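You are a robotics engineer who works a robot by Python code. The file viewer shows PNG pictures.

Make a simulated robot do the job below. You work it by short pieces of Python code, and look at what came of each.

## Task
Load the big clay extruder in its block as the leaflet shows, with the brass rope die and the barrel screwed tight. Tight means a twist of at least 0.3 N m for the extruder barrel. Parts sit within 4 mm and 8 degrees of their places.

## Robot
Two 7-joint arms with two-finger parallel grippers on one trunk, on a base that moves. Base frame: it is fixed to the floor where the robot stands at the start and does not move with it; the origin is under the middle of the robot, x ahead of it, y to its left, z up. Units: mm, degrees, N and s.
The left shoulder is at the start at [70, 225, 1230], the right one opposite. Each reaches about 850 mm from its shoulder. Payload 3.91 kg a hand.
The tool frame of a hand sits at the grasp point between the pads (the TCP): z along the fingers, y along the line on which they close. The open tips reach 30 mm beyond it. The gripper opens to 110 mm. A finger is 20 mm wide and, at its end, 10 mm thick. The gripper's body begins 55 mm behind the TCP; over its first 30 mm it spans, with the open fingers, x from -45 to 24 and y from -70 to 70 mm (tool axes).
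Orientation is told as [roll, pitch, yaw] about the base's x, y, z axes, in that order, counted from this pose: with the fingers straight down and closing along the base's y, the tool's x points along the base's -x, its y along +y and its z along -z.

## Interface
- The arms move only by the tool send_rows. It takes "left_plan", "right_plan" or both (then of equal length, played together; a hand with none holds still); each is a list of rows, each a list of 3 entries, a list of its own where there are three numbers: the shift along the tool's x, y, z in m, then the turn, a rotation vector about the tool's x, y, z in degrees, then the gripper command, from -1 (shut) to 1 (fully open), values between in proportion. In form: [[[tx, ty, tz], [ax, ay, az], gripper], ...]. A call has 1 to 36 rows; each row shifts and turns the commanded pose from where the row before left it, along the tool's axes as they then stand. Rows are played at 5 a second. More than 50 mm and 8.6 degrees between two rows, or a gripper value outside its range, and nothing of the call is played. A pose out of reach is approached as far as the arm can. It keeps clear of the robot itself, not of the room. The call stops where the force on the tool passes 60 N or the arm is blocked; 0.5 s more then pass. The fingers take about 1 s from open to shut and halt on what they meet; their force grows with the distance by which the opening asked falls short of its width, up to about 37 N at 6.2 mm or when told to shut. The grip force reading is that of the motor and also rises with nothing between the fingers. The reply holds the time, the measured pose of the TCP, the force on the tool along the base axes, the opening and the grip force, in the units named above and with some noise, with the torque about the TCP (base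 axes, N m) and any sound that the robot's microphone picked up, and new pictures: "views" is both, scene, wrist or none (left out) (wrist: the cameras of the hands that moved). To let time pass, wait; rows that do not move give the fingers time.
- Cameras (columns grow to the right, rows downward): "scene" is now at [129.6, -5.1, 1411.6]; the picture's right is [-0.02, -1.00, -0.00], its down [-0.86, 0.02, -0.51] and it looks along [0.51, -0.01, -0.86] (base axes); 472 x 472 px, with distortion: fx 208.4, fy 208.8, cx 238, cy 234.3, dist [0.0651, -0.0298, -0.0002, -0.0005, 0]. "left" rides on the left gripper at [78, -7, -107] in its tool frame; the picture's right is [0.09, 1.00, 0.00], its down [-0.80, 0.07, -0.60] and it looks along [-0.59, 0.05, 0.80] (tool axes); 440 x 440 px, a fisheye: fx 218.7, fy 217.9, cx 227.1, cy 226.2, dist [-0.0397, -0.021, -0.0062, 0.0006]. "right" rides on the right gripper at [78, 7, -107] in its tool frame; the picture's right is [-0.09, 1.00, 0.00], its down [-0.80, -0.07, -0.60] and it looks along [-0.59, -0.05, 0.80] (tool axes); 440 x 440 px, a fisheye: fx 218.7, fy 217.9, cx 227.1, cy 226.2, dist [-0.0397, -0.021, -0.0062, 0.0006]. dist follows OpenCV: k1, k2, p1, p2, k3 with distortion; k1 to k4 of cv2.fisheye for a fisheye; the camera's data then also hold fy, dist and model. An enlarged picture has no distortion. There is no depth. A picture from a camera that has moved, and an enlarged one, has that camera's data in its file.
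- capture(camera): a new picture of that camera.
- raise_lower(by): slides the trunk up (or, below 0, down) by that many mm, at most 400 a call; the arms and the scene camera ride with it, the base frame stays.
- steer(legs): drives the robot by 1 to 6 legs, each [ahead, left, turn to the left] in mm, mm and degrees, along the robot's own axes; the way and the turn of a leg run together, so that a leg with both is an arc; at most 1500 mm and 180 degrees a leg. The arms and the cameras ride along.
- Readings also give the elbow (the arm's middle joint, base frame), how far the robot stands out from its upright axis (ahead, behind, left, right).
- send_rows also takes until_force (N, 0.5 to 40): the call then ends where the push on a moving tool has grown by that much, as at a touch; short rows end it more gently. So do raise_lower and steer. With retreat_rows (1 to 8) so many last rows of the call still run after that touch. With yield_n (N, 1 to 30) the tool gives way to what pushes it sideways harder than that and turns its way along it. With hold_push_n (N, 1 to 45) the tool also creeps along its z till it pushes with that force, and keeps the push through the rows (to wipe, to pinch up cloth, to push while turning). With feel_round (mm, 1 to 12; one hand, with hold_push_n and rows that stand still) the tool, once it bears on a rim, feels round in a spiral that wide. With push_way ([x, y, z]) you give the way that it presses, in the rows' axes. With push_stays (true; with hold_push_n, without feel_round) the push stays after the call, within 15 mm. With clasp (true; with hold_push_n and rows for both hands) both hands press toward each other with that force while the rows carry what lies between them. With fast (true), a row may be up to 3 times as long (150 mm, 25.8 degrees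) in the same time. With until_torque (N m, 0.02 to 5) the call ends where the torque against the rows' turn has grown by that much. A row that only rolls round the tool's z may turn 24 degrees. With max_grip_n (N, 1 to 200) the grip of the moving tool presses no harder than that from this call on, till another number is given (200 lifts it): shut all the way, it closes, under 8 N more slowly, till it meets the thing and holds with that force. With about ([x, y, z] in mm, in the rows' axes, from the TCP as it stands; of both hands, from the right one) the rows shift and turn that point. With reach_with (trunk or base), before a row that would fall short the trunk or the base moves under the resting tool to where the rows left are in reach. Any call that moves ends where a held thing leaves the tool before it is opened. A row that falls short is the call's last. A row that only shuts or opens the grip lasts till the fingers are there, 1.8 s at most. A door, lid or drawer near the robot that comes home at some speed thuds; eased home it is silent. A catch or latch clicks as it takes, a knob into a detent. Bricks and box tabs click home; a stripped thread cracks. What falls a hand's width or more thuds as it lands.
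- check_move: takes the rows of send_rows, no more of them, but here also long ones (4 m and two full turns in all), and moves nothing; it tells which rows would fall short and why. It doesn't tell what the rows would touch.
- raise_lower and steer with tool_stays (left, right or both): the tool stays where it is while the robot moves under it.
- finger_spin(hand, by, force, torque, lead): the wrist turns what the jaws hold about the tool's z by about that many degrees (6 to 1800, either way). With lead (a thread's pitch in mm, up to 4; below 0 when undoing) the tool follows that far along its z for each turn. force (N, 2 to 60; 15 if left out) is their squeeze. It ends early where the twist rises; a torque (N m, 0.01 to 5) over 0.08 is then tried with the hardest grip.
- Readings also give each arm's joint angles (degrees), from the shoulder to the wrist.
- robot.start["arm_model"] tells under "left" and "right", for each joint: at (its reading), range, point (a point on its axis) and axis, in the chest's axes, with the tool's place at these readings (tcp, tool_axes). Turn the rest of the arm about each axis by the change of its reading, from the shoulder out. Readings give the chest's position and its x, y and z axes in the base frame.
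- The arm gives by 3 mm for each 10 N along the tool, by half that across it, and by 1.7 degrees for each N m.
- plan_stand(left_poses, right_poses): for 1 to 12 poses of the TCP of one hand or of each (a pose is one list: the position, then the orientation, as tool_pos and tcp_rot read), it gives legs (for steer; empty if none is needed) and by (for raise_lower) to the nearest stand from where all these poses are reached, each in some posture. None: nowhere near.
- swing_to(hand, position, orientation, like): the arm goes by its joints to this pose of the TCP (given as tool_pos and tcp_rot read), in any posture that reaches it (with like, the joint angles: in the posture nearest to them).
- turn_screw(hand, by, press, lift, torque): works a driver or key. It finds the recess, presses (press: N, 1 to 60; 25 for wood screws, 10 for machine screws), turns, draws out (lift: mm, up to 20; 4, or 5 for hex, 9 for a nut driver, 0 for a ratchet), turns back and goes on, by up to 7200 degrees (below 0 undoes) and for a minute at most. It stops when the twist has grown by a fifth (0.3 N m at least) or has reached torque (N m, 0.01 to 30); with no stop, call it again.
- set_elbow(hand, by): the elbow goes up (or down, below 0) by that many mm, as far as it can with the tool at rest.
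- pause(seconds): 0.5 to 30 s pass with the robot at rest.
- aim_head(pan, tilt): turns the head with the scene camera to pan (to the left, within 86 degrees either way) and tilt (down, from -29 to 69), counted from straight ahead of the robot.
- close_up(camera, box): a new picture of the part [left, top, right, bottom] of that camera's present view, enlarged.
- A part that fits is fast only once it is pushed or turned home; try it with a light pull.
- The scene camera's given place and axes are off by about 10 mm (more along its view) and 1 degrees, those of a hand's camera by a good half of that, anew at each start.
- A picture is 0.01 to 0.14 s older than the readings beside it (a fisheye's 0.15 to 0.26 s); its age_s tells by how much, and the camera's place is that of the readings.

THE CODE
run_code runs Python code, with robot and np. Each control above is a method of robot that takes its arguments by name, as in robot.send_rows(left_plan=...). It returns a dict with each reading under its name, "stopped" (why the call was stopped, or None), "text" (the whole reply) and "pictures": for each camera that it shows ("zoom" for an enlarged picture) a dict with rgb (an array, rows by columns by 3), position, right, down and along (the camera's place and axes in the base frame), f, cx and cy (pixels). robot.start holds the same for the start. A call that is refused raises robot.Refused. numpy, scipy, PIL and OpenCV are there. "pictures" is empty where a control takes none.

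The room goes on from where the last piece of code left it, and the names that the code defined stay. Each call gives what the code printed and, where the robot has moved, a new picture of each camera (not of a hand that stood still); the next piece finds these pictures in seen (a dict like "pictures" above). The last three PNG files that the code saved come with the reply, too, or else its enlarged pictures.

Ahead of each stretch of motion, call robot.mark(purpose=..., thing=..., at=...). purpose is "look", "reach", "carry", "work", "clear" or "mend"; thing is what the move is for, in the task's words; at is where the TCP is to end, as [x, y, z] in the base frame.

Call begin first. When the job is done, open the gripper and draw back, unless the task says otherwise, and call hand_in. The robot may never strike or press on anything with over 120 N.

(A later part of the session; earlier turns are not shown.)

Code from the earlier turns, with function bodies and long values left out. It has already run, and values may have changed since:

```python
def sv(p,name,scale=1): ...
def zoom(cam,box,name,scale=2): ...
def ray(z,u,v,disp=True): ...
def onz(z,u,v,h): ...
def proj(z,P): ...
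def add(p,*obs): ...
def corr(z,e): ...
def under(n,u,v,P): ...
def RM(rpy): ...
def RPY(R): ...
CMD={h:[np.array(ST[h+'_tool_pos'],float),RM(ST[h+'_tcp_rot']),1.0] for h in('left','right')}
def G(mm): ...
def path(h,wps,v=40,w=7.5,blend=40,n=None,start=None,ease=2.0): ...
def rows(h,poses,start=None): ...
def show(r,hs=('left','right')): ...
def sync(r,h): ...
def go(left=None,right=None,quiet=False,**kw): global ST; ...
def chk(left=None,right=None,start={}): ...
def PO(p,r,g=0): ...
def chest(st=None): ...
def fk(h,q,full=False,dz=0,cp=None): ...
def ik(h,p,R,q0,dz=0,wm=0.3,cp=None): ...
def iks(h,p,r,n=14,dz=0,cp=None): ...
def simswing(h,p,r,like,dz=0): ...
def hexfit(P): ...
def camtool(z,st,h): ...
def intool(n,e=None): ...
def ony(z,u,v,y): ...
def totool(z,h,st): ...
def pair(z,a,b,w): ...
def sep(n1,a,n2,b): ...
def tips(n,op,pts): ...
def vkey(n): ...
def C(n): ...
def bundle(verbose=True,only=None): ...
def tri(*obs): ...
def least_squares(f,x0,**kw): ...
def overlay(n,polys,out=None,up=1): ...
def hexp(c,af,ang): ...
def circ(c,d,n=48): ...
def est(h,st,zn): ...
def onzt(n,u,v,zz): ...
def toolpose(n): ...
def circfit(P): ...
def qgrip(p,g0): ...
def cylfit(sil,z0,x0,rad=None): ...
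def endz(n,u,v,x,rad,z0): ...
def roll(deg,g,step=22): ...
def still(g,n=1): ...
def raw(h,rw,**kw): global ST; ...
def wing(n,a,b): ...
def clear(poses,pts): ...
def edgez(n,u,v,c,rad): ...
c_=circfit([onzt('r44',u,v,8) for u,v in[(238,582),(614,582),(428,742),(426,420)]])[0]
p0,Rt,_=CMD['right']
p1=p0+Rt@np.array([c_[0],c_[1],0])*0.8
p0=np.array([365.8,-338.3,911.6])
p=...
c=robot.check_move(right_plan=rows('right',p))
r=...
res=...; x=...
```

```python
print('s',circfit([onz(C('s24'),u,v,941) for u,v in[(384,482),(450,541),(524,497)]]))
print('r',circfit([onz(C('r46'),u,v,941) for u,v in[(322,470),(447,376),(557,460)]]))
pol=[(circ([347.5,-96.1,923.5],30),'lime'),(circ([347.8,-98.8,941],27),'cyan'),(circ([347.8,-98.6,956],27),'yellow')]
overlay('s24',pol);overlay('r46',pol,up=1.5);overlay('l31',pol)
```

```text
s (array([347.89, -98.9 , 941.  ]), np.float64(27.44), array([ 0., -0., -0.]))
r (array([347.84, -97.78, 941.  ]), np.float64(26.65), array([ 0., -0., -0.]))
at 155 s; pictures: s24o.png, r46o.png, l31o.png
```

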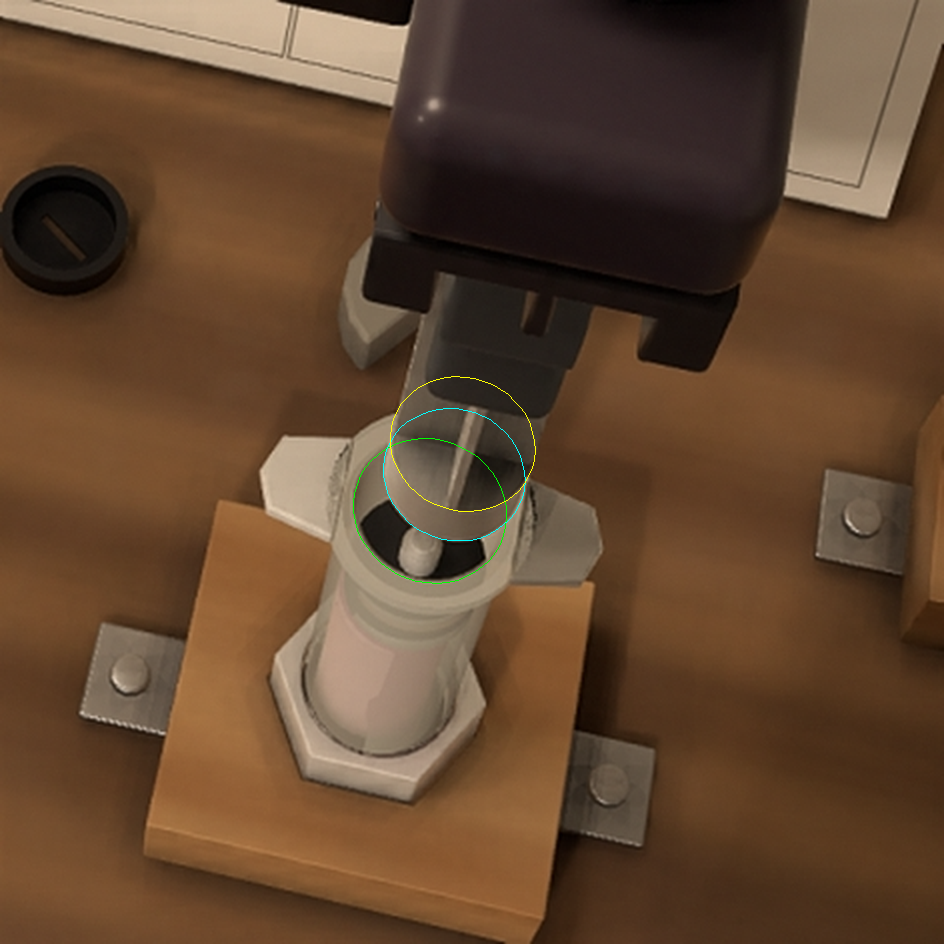

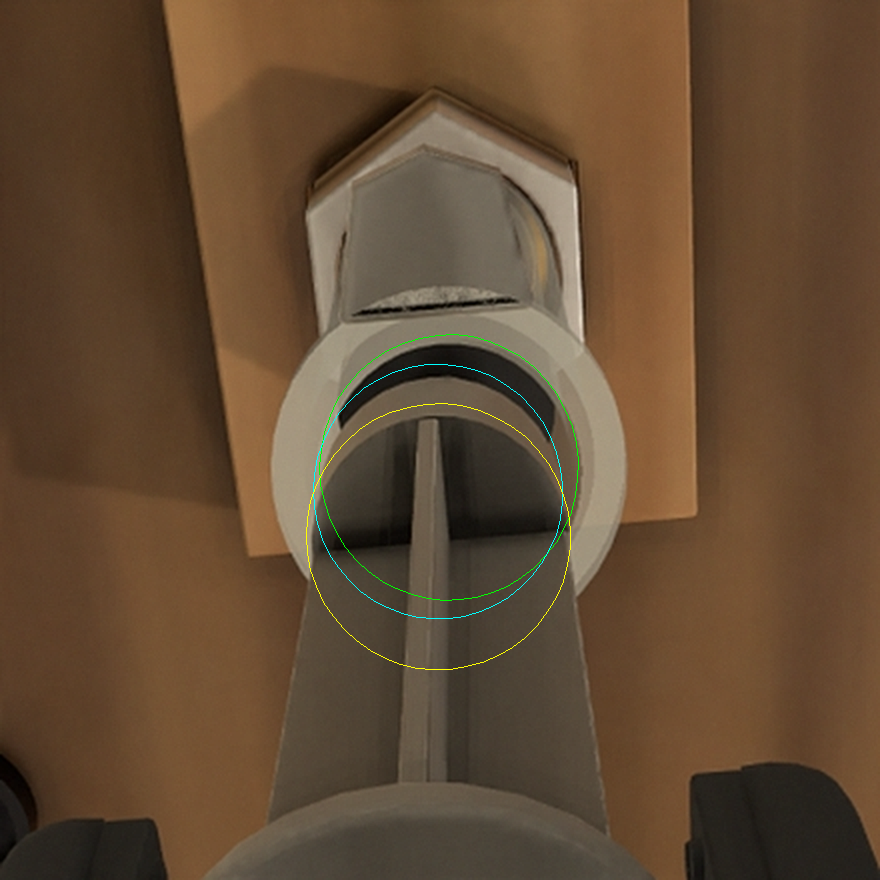

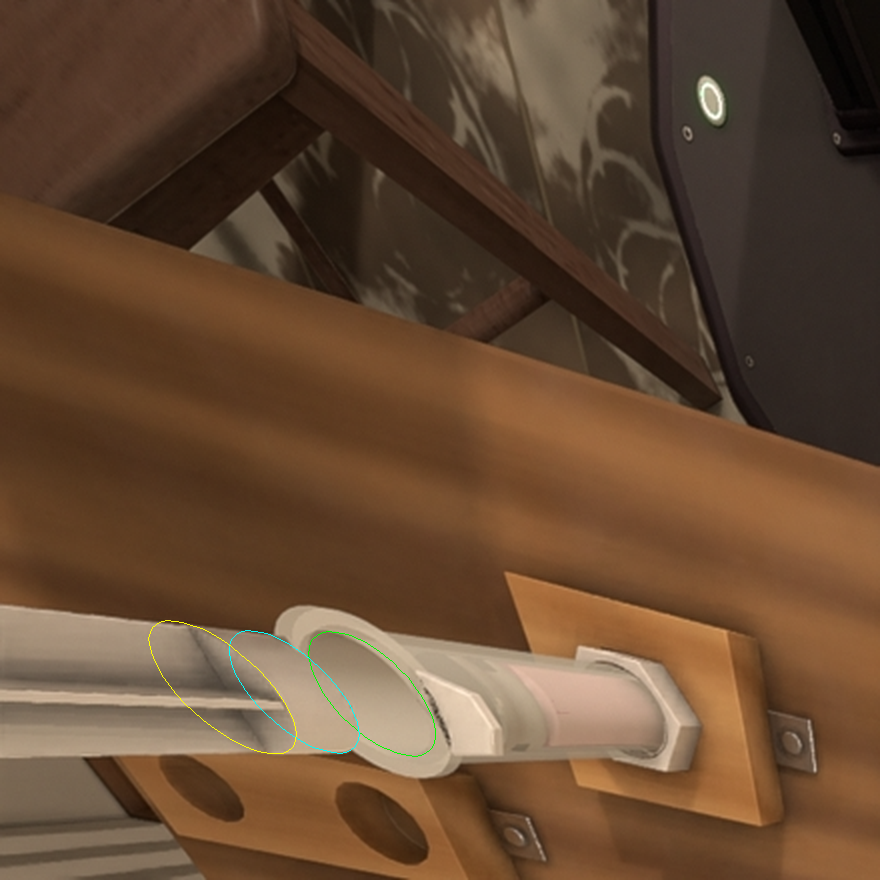

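```python
p0,Rt,_=CMD['right']
zs=[-2,-6,-10,-14,-17,-20,-23,-26,-29,-31.5,-34,-36,-38,-40,-42,-44,-46]
p=[(p0+[-0.3,2.5,d],Rt,-1.0) for d in zs]
r=go(right=p,until_force=3); ST40=r
zoom('left',[30,100,70,150],'l32'); zoom('right',[185,110,265,190],'r47'); zoom('scene',[240,240,290,300],'s25'); print(est('right',r,'r47'))
```

```text
t 158.5 stopped stopped in row 17 (right hand): the force on the tool changed by as much as was asked; the commanded pose now lies on the row's line, as far along as the tool got
right pos [347.8, -94.5, 1020.1] rot [0.1, 0.0, 75.1] F [-0.3, 0.6, -0.2] T [-0.02, -0.03, 0.0] open 34.9 gf 10.0 q [112.4, 30.0, -116.2, 127.7, -66.9, 6.5, 109.7] | cmd [ 347.8  -94.5 1020.1] [ 0.1  0.  75.1]
right joints allow a turn about the tool's z of: [60.0, -290.0]
heard: snap
stopped in row 17 (right hand): the force on the tool changed by as much as was asked; the commanded pose now lies on the row's line, as far along as the tool got
l32 1.21 times; it has an f, cx and cy of its own (440, 440, 3) 264.3 566.7 566.7 [ 364.1  142.  1148.1] [ 0.59 -0.03 -0.8 ]
r47 4.55 times; it has an f, cx and cy of its own (440, 440, 3) 994.0 230.9 606.8 [ 319.7 -167.5 1128.1] [ 0.2   0.56 -0.8 ]
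s25 7.92 times; it has an f, cx and cy of its own (472, 472, 3) 1650.4 22.6 -44.8 [ 131.1   -1.5 1483.2] [ 0.5  -0.01 -0.86]
(array([ 346.61,  -94.22, 1020.92]), array([ 347.8,  -94.5, 1020.1]), array([ 0.09,  0.13, 74.86]), array([ 0.1,  0. , 75.1]))
at 158 s; pictures: scene, right, l32.png, r47.png, s25.png
```

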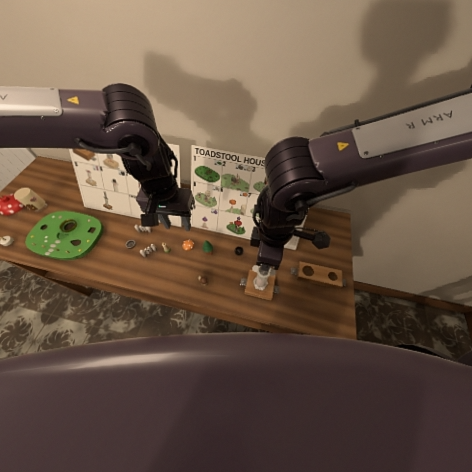

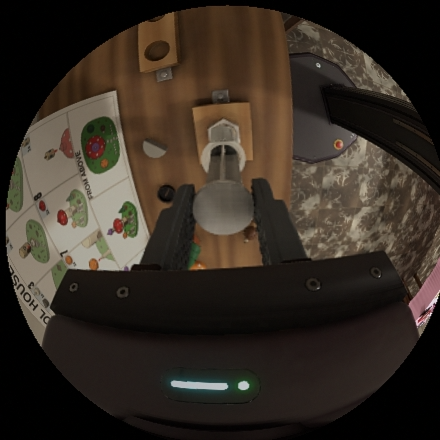

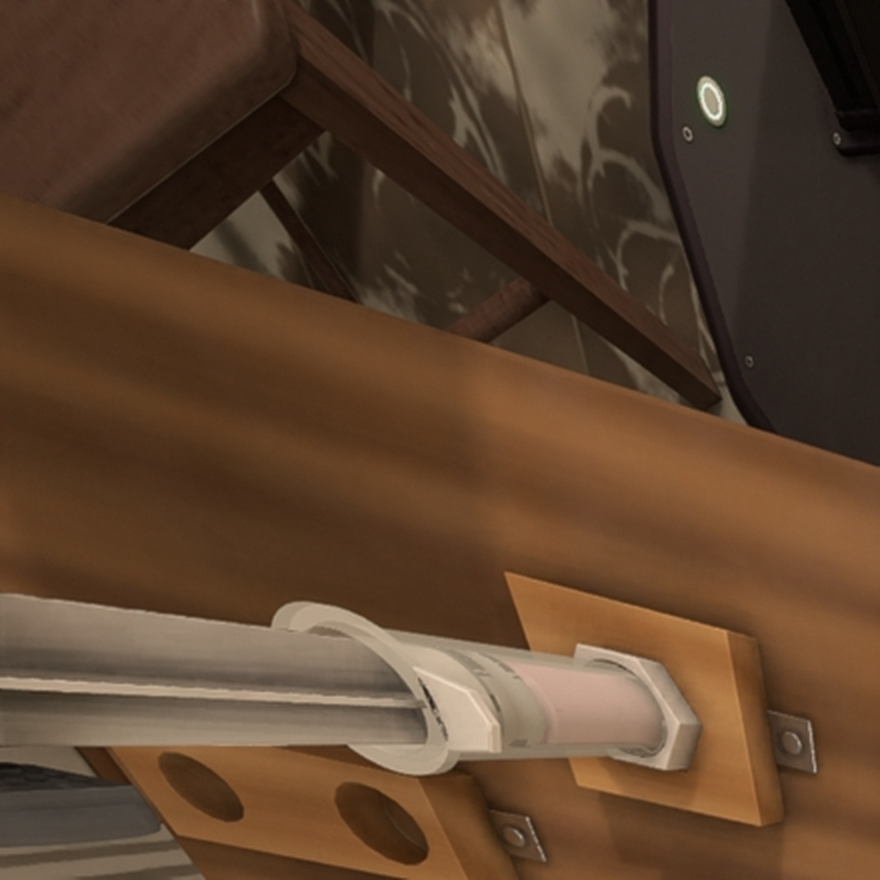

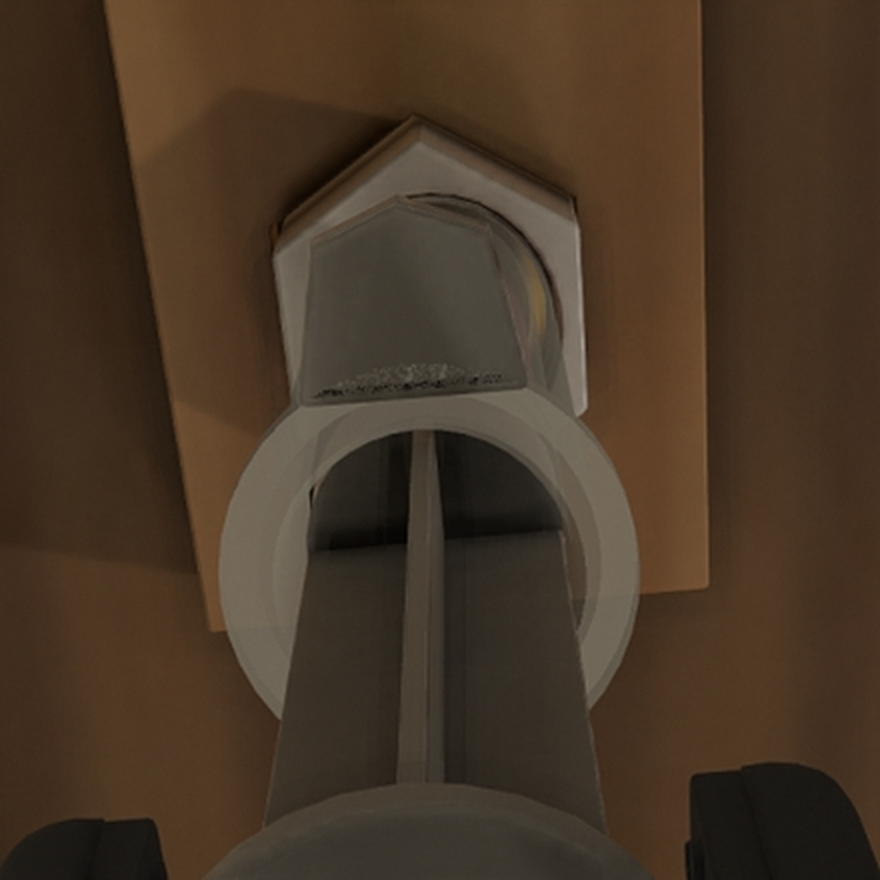

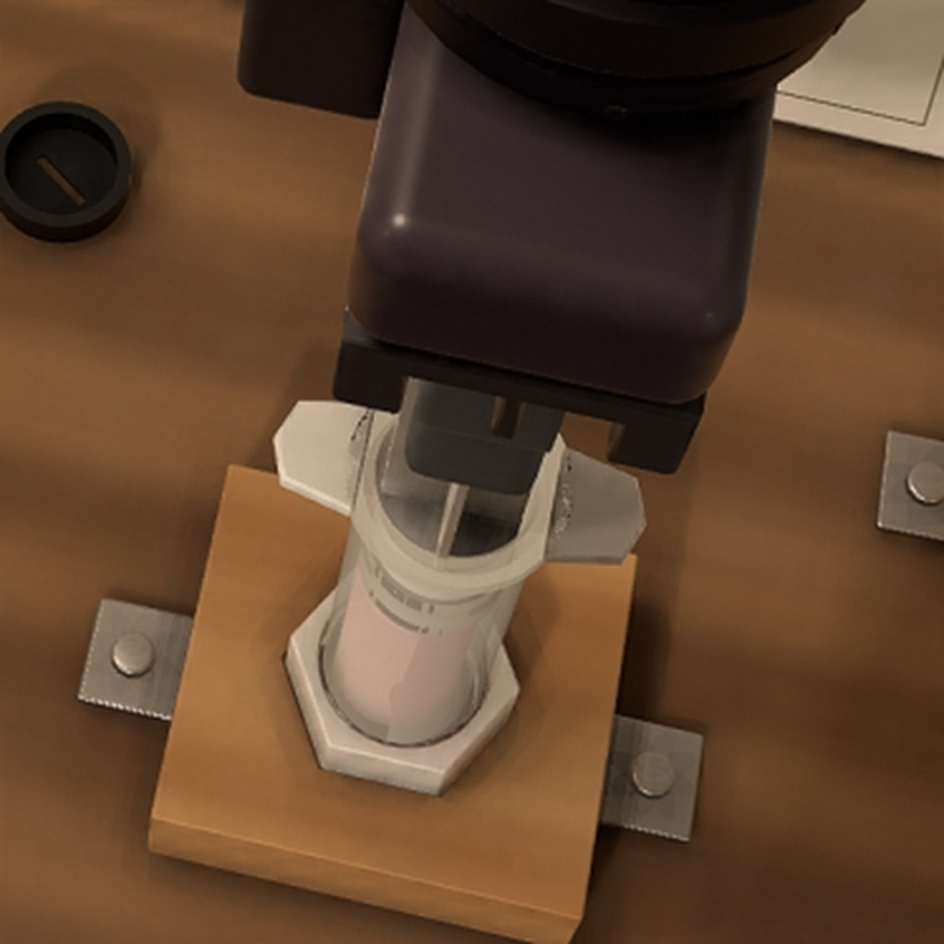

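```python
robot.mark(purpose="work",thing="plunger rod",at=[347,-95,1020])
p0,Rt,_=CMD['right']
r=go(right=[(p0+[0,-0.5,-d],Rt,-1.0) for d in (1,2,3,4,5)],until_force=8); ST41=r
zoom('left',[55,108,72,122],'l33'); print(est('right',r,zoom('right',[185,110,265,190],'r48') and 'r48'))
p0,Rt,_=CMD['right']
r=go(right=[(p0+[0,0,d],Rt,-1.0) for d in (2,4.5,6.5,6.5,6.5)],until_force=5); ST42=r
zoom('left',[55,108,72,122],'l34'); zoom('scene',[248,258,276,290],'s26')
import os; os.remove('r48.png')
```

```text
t 160.2 stopped stopped in row 5 (right hand): the force on the tool changed by as much as was asked; the commanded pose now lies on the row's line, as far along as the tool got
right pos [347.8, -93.4, 1019.8] rot [0.1, 0.0, 75.1] F [0.4, -0.3, 1.7] T [-0.04, -0.11, 0.04] open 34.9 gf 10.2 q [112.2, 29.9, -116.1, 127.6, -66.9, 6.4, 109.7] | cmd [ 347.8  -93.4 1019.8] [ 0.1  0.  75.1]
right joints allow a turn about the tool's z of: [60.0, -290.0]
stopped in row 5 (right hand): the force on the tool changed by as much as was asked; the commanded pose now lies on the row's line, as far along as the tool got
l33 6.11 times; it has an f, cx and cy of its own (440, 440, 3) 1335.3 1832.3 1321.2 [ 363.9  142.  1148.3] [ 0.59 -0.03 -0.8 ]
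r48 4.55 times; it has an f, cx and cy of its own (440, 440, 3) 994.0 230.9 606.8 [ 320.  -166.7 1126.6] [ 0.21  0.56 -0.8 ]
(array([ 347.11,  -93.39, 1019.49]), array([ 347.8,  -93.4, 1019.8]), array([ 0.05,  0.08, 74.78]), array([ 0.1,  0. , 75.1]))
t 161.4 stopped None
right pos [347.1, -96.1, 1025.7] rot [0.1, 0.0, 75.1] F [1.4, 0.8, -1.1] T [-0.03, -0.04, 0.0] open 34.9 gf 10.5 q [112.8, 30.4, -115.6, 128.0, -67.4, 7.1, 109.7] | cmd [ 347.8  -93.4 1026.3] [ 0.1  0.  75.1]
right joints allow a turn about the tool's z of: [60.0, -290.0]
l34 6.11 times; it has an f, cx and cy of its own (440, 440, 3) 1335.3 1832.3 1321.2 [ 364.1  142.1 1148.2] [ 0.59 -0.03 -0.8 ]
s26 13.36 times; it has an f, cx and cy of its own (472, 472, 3) 2783.4 -83.7 -291.6 [ 131.    -1.4 1483.2] [ 0.5  -0.01 -0.86]
at 161 s; pictures: scene, right, l33.png, l34.png, s26.png
```

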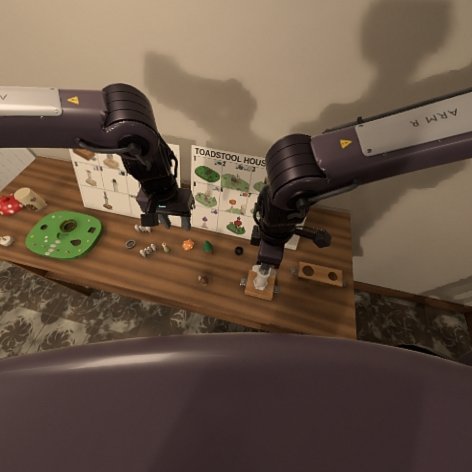

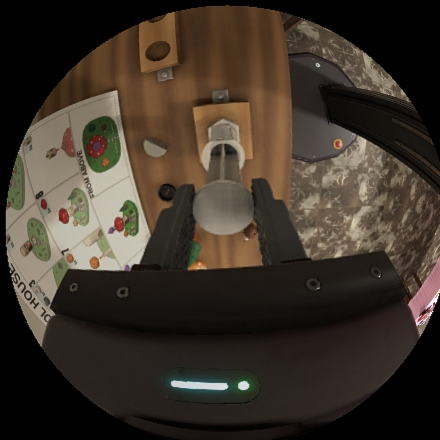

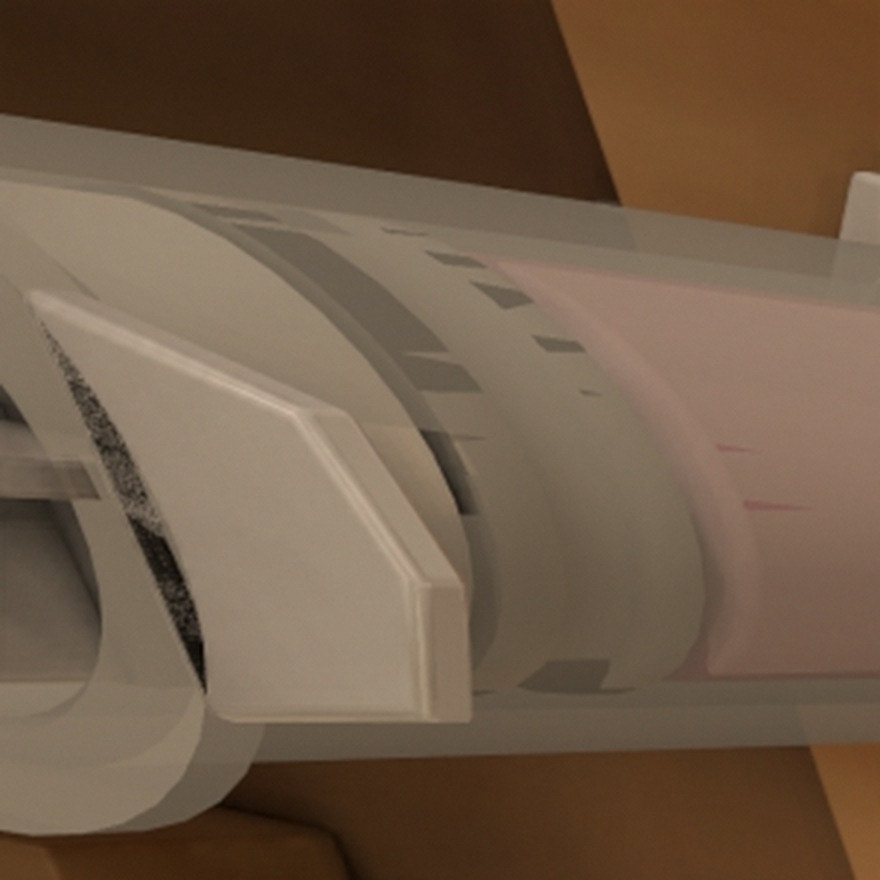

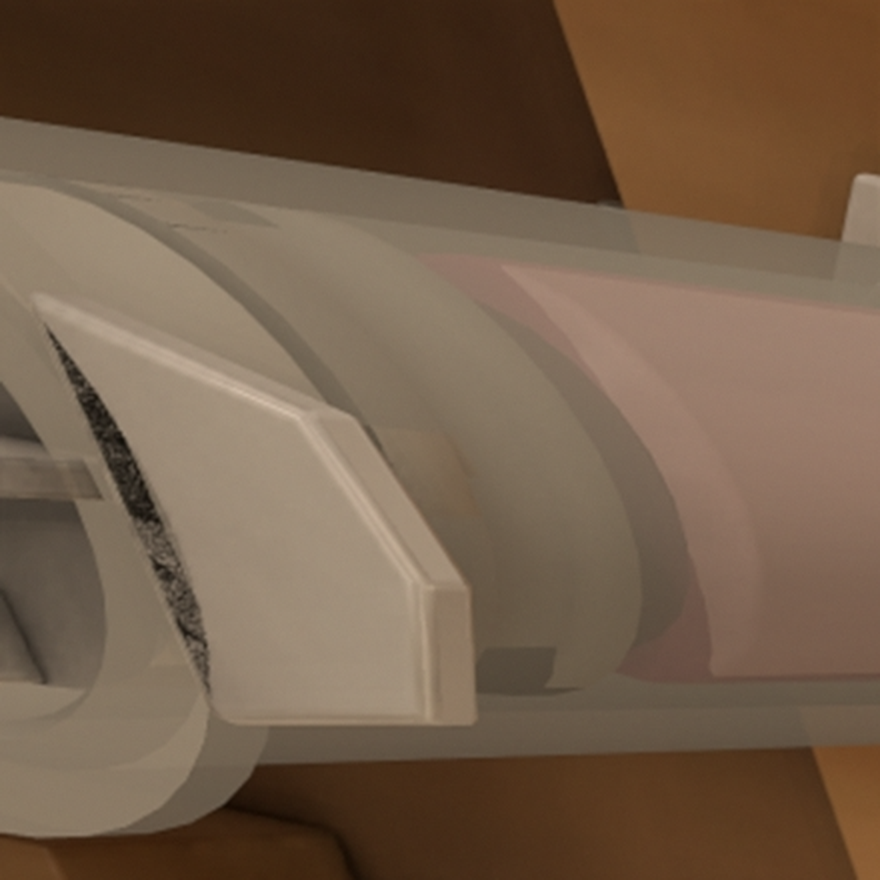

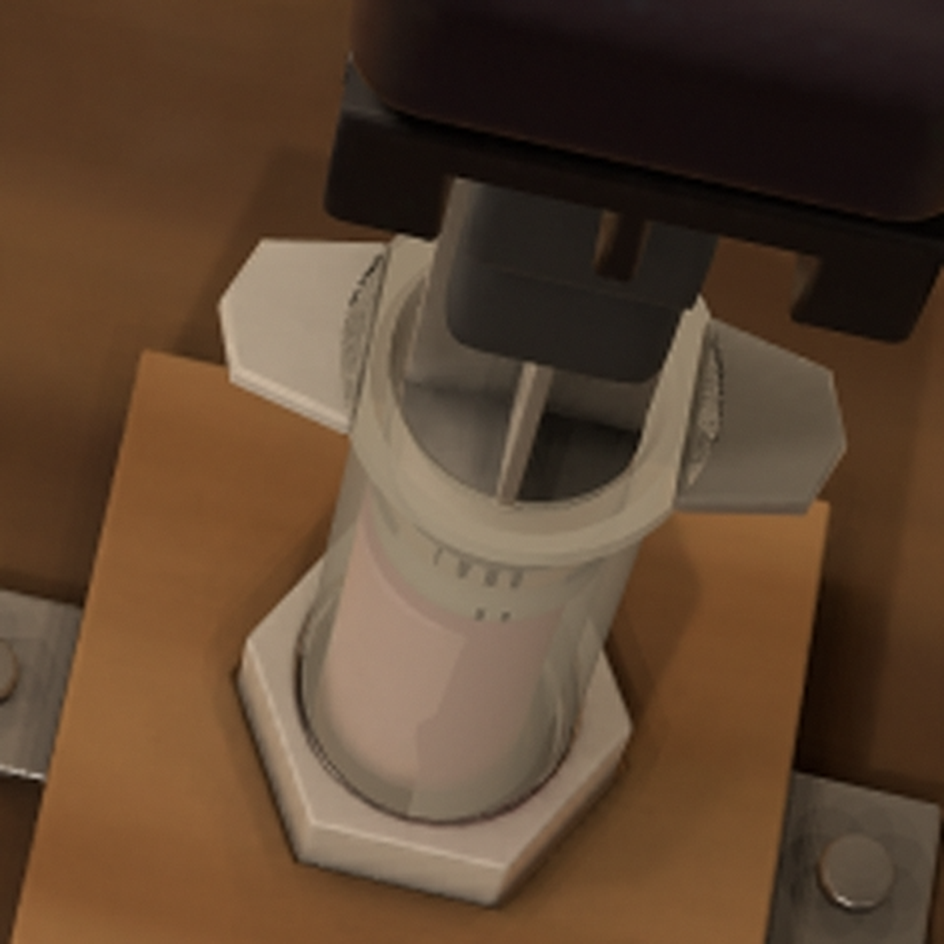

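```python
p0,Rt,_=CMD['right']
r=go(right=[(p0+[0,-1.2,-d],Rt,-1.0) for d in (2,4,5.5,7,8.5,10)],until_force=4)
if r['stopped'] and r['right_tool_pos'][2]<1022.5:
    robot.mark(purpose="clear",thing="plunger rod",at=[370,-330,1085])
    p0,Rt,_=CMD['right']
    r=go(right=[(p0,Rt,G(64))],quiet=True); print(r['right_opening'])
    p=path('right',[(p0+[0,0,55],None,None),([385,-290,1080],None,None)],v=35,blend=22,ease=2.5)
    r=go(right=p); ST43=r
    zoom('scene',[236,238,296,306],'s27'); zoom('left',[20,95,120,160],'l35'); zoom('scene',[0,120,380,350],'s28')
```

```text
t 163.1 stopped stopped in row 6 (right hand): the force on the tool changed by as much as was asked; the commanded pose now lies on the row's line, as far along as the tool got
right pos [346.1, -95.2, 1020.2] rot [0.1, 0.0, 75.1] F [0.7, 0.1, 0.9] T [-0.03, -0.03, 0.0] open 34.9 gf 10.0 q [112.0, 30.3, -116.0, 127.7, -67.2, 6.3, 109.5] | cmd [ 346.1  -95.2 1020.2] [ 0.1  0.  75.1]
right joints allow a turn about the tool's z of: [60.0, -290.0]
stopped in row 6 (right hand): the force on the tool changed by as much as was asked; the commanded pose now lies on the row's line, as far along as the tool got
63.9
t 167.2 stopped None
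right pos [387.0, -291.6, 1081.3] rot [0.2, 0.0, 75.1] F [1.0, -0.3, 0.8] T [-0.01, 0.0, -0.01] open 63.9 gf 0.2 q [131.5, 65.9, -128.4, 124.6, -81.3, 13.0, 69.3] | cmd [ 385. -290. 1080.] [ 0.1  0.  75.1]
right joints allow a turn about the tool's z of: [100.0, -240.0]
s27 7.01 times; it has an f, cx and cy of its own (472, 472, 3) 1460.8 40.4 -26.2 [ 130.5   -2.9 1483.7] [ 0.51 -0.01 -0.86]
l35 1.12 times; it has an f, cx and cy of its own (440, 440, 3) 245.2 525.6 525.6 [ 364.4  138.9 1148.2] [ 0.59 -0.03 -0.8 ]
s28 1.28 times; it has an f, cx and cy of its own (472, 472, 3) 266.1 294.4 235.0 [ 130.5   -2.9 1483.7] [ 0.51 -0.01 -0.86]
at 167 s; pictures: scene, right, s27.png, l35.png, s28.png
```

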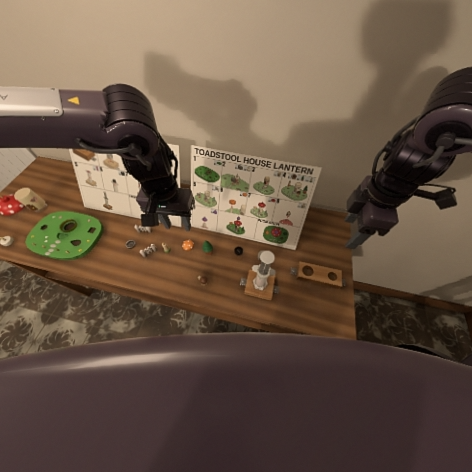

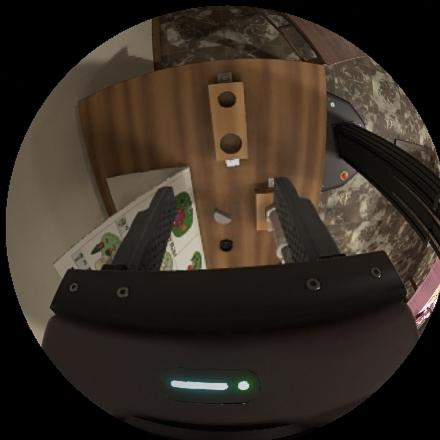

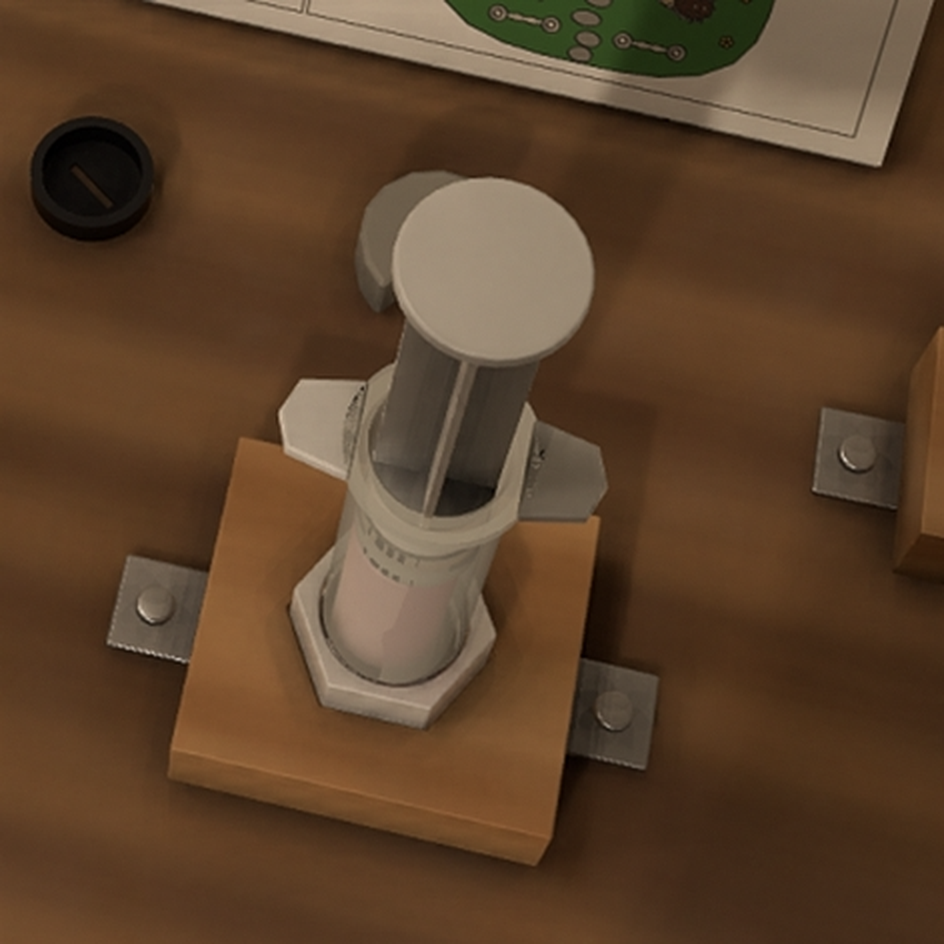

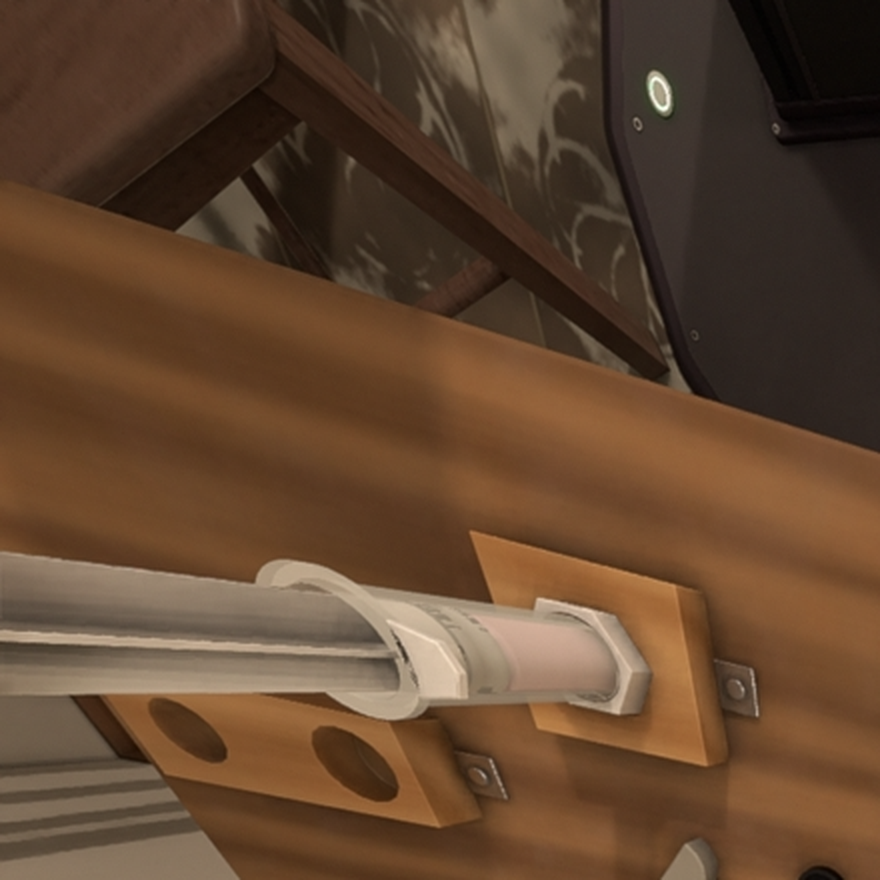

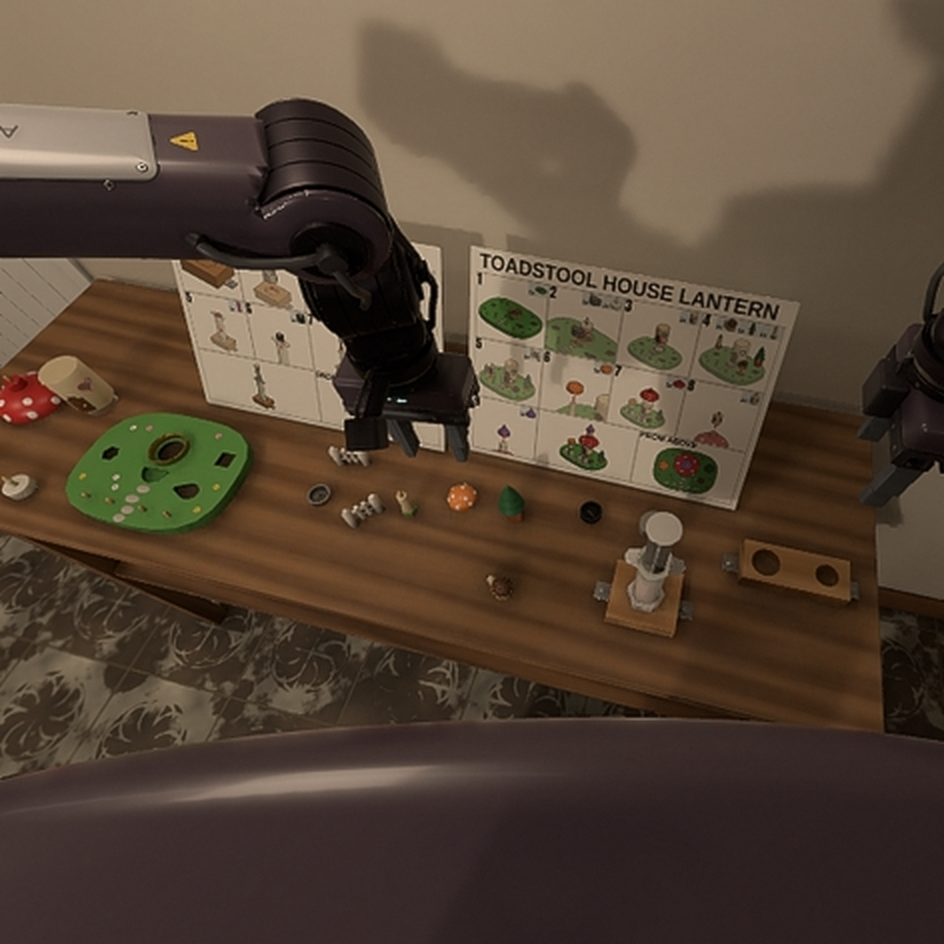

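```python
cz=C('s27')
print('block',np.mean([onz(cz,u,v,805.4) for u,v in[(240,437),(599,518),(553,837),(171,746)]],0))
print('rod top',circfit([onz(cz,u,v,1012) for u,v in[(393,268),(594,273),(495,178),(492,359)]]))
a,b=onz(cz,279,413,924),onz(cz,608,484,924); print('wings',(a+b)/2,np.degrees(np.arctan2(*(a-b)[1::-1])))
a,b=onz(cz,293,592,820),onz(cz,496,636,820); print('nut',(a+b)/2,np.degrees(np.arctan2(*(a-b)[1::-1])))
```

```text
block [347.56 -96.67 805.4 ]
rod top (array([ 346.47,  -95.56, 1012.  ]), np.float64(35.69), array([ 0.07,  0.07, -0.07, -0.07]))
wings [346.83 -96.14 924.  ] 75.39090822482412
nut [346.6  -96.14 820.  ] 75.73418765048706
at 167 s; pictures: none, as the robot has not moved
```

Request:
hand_in()

```text
Handed in.
```

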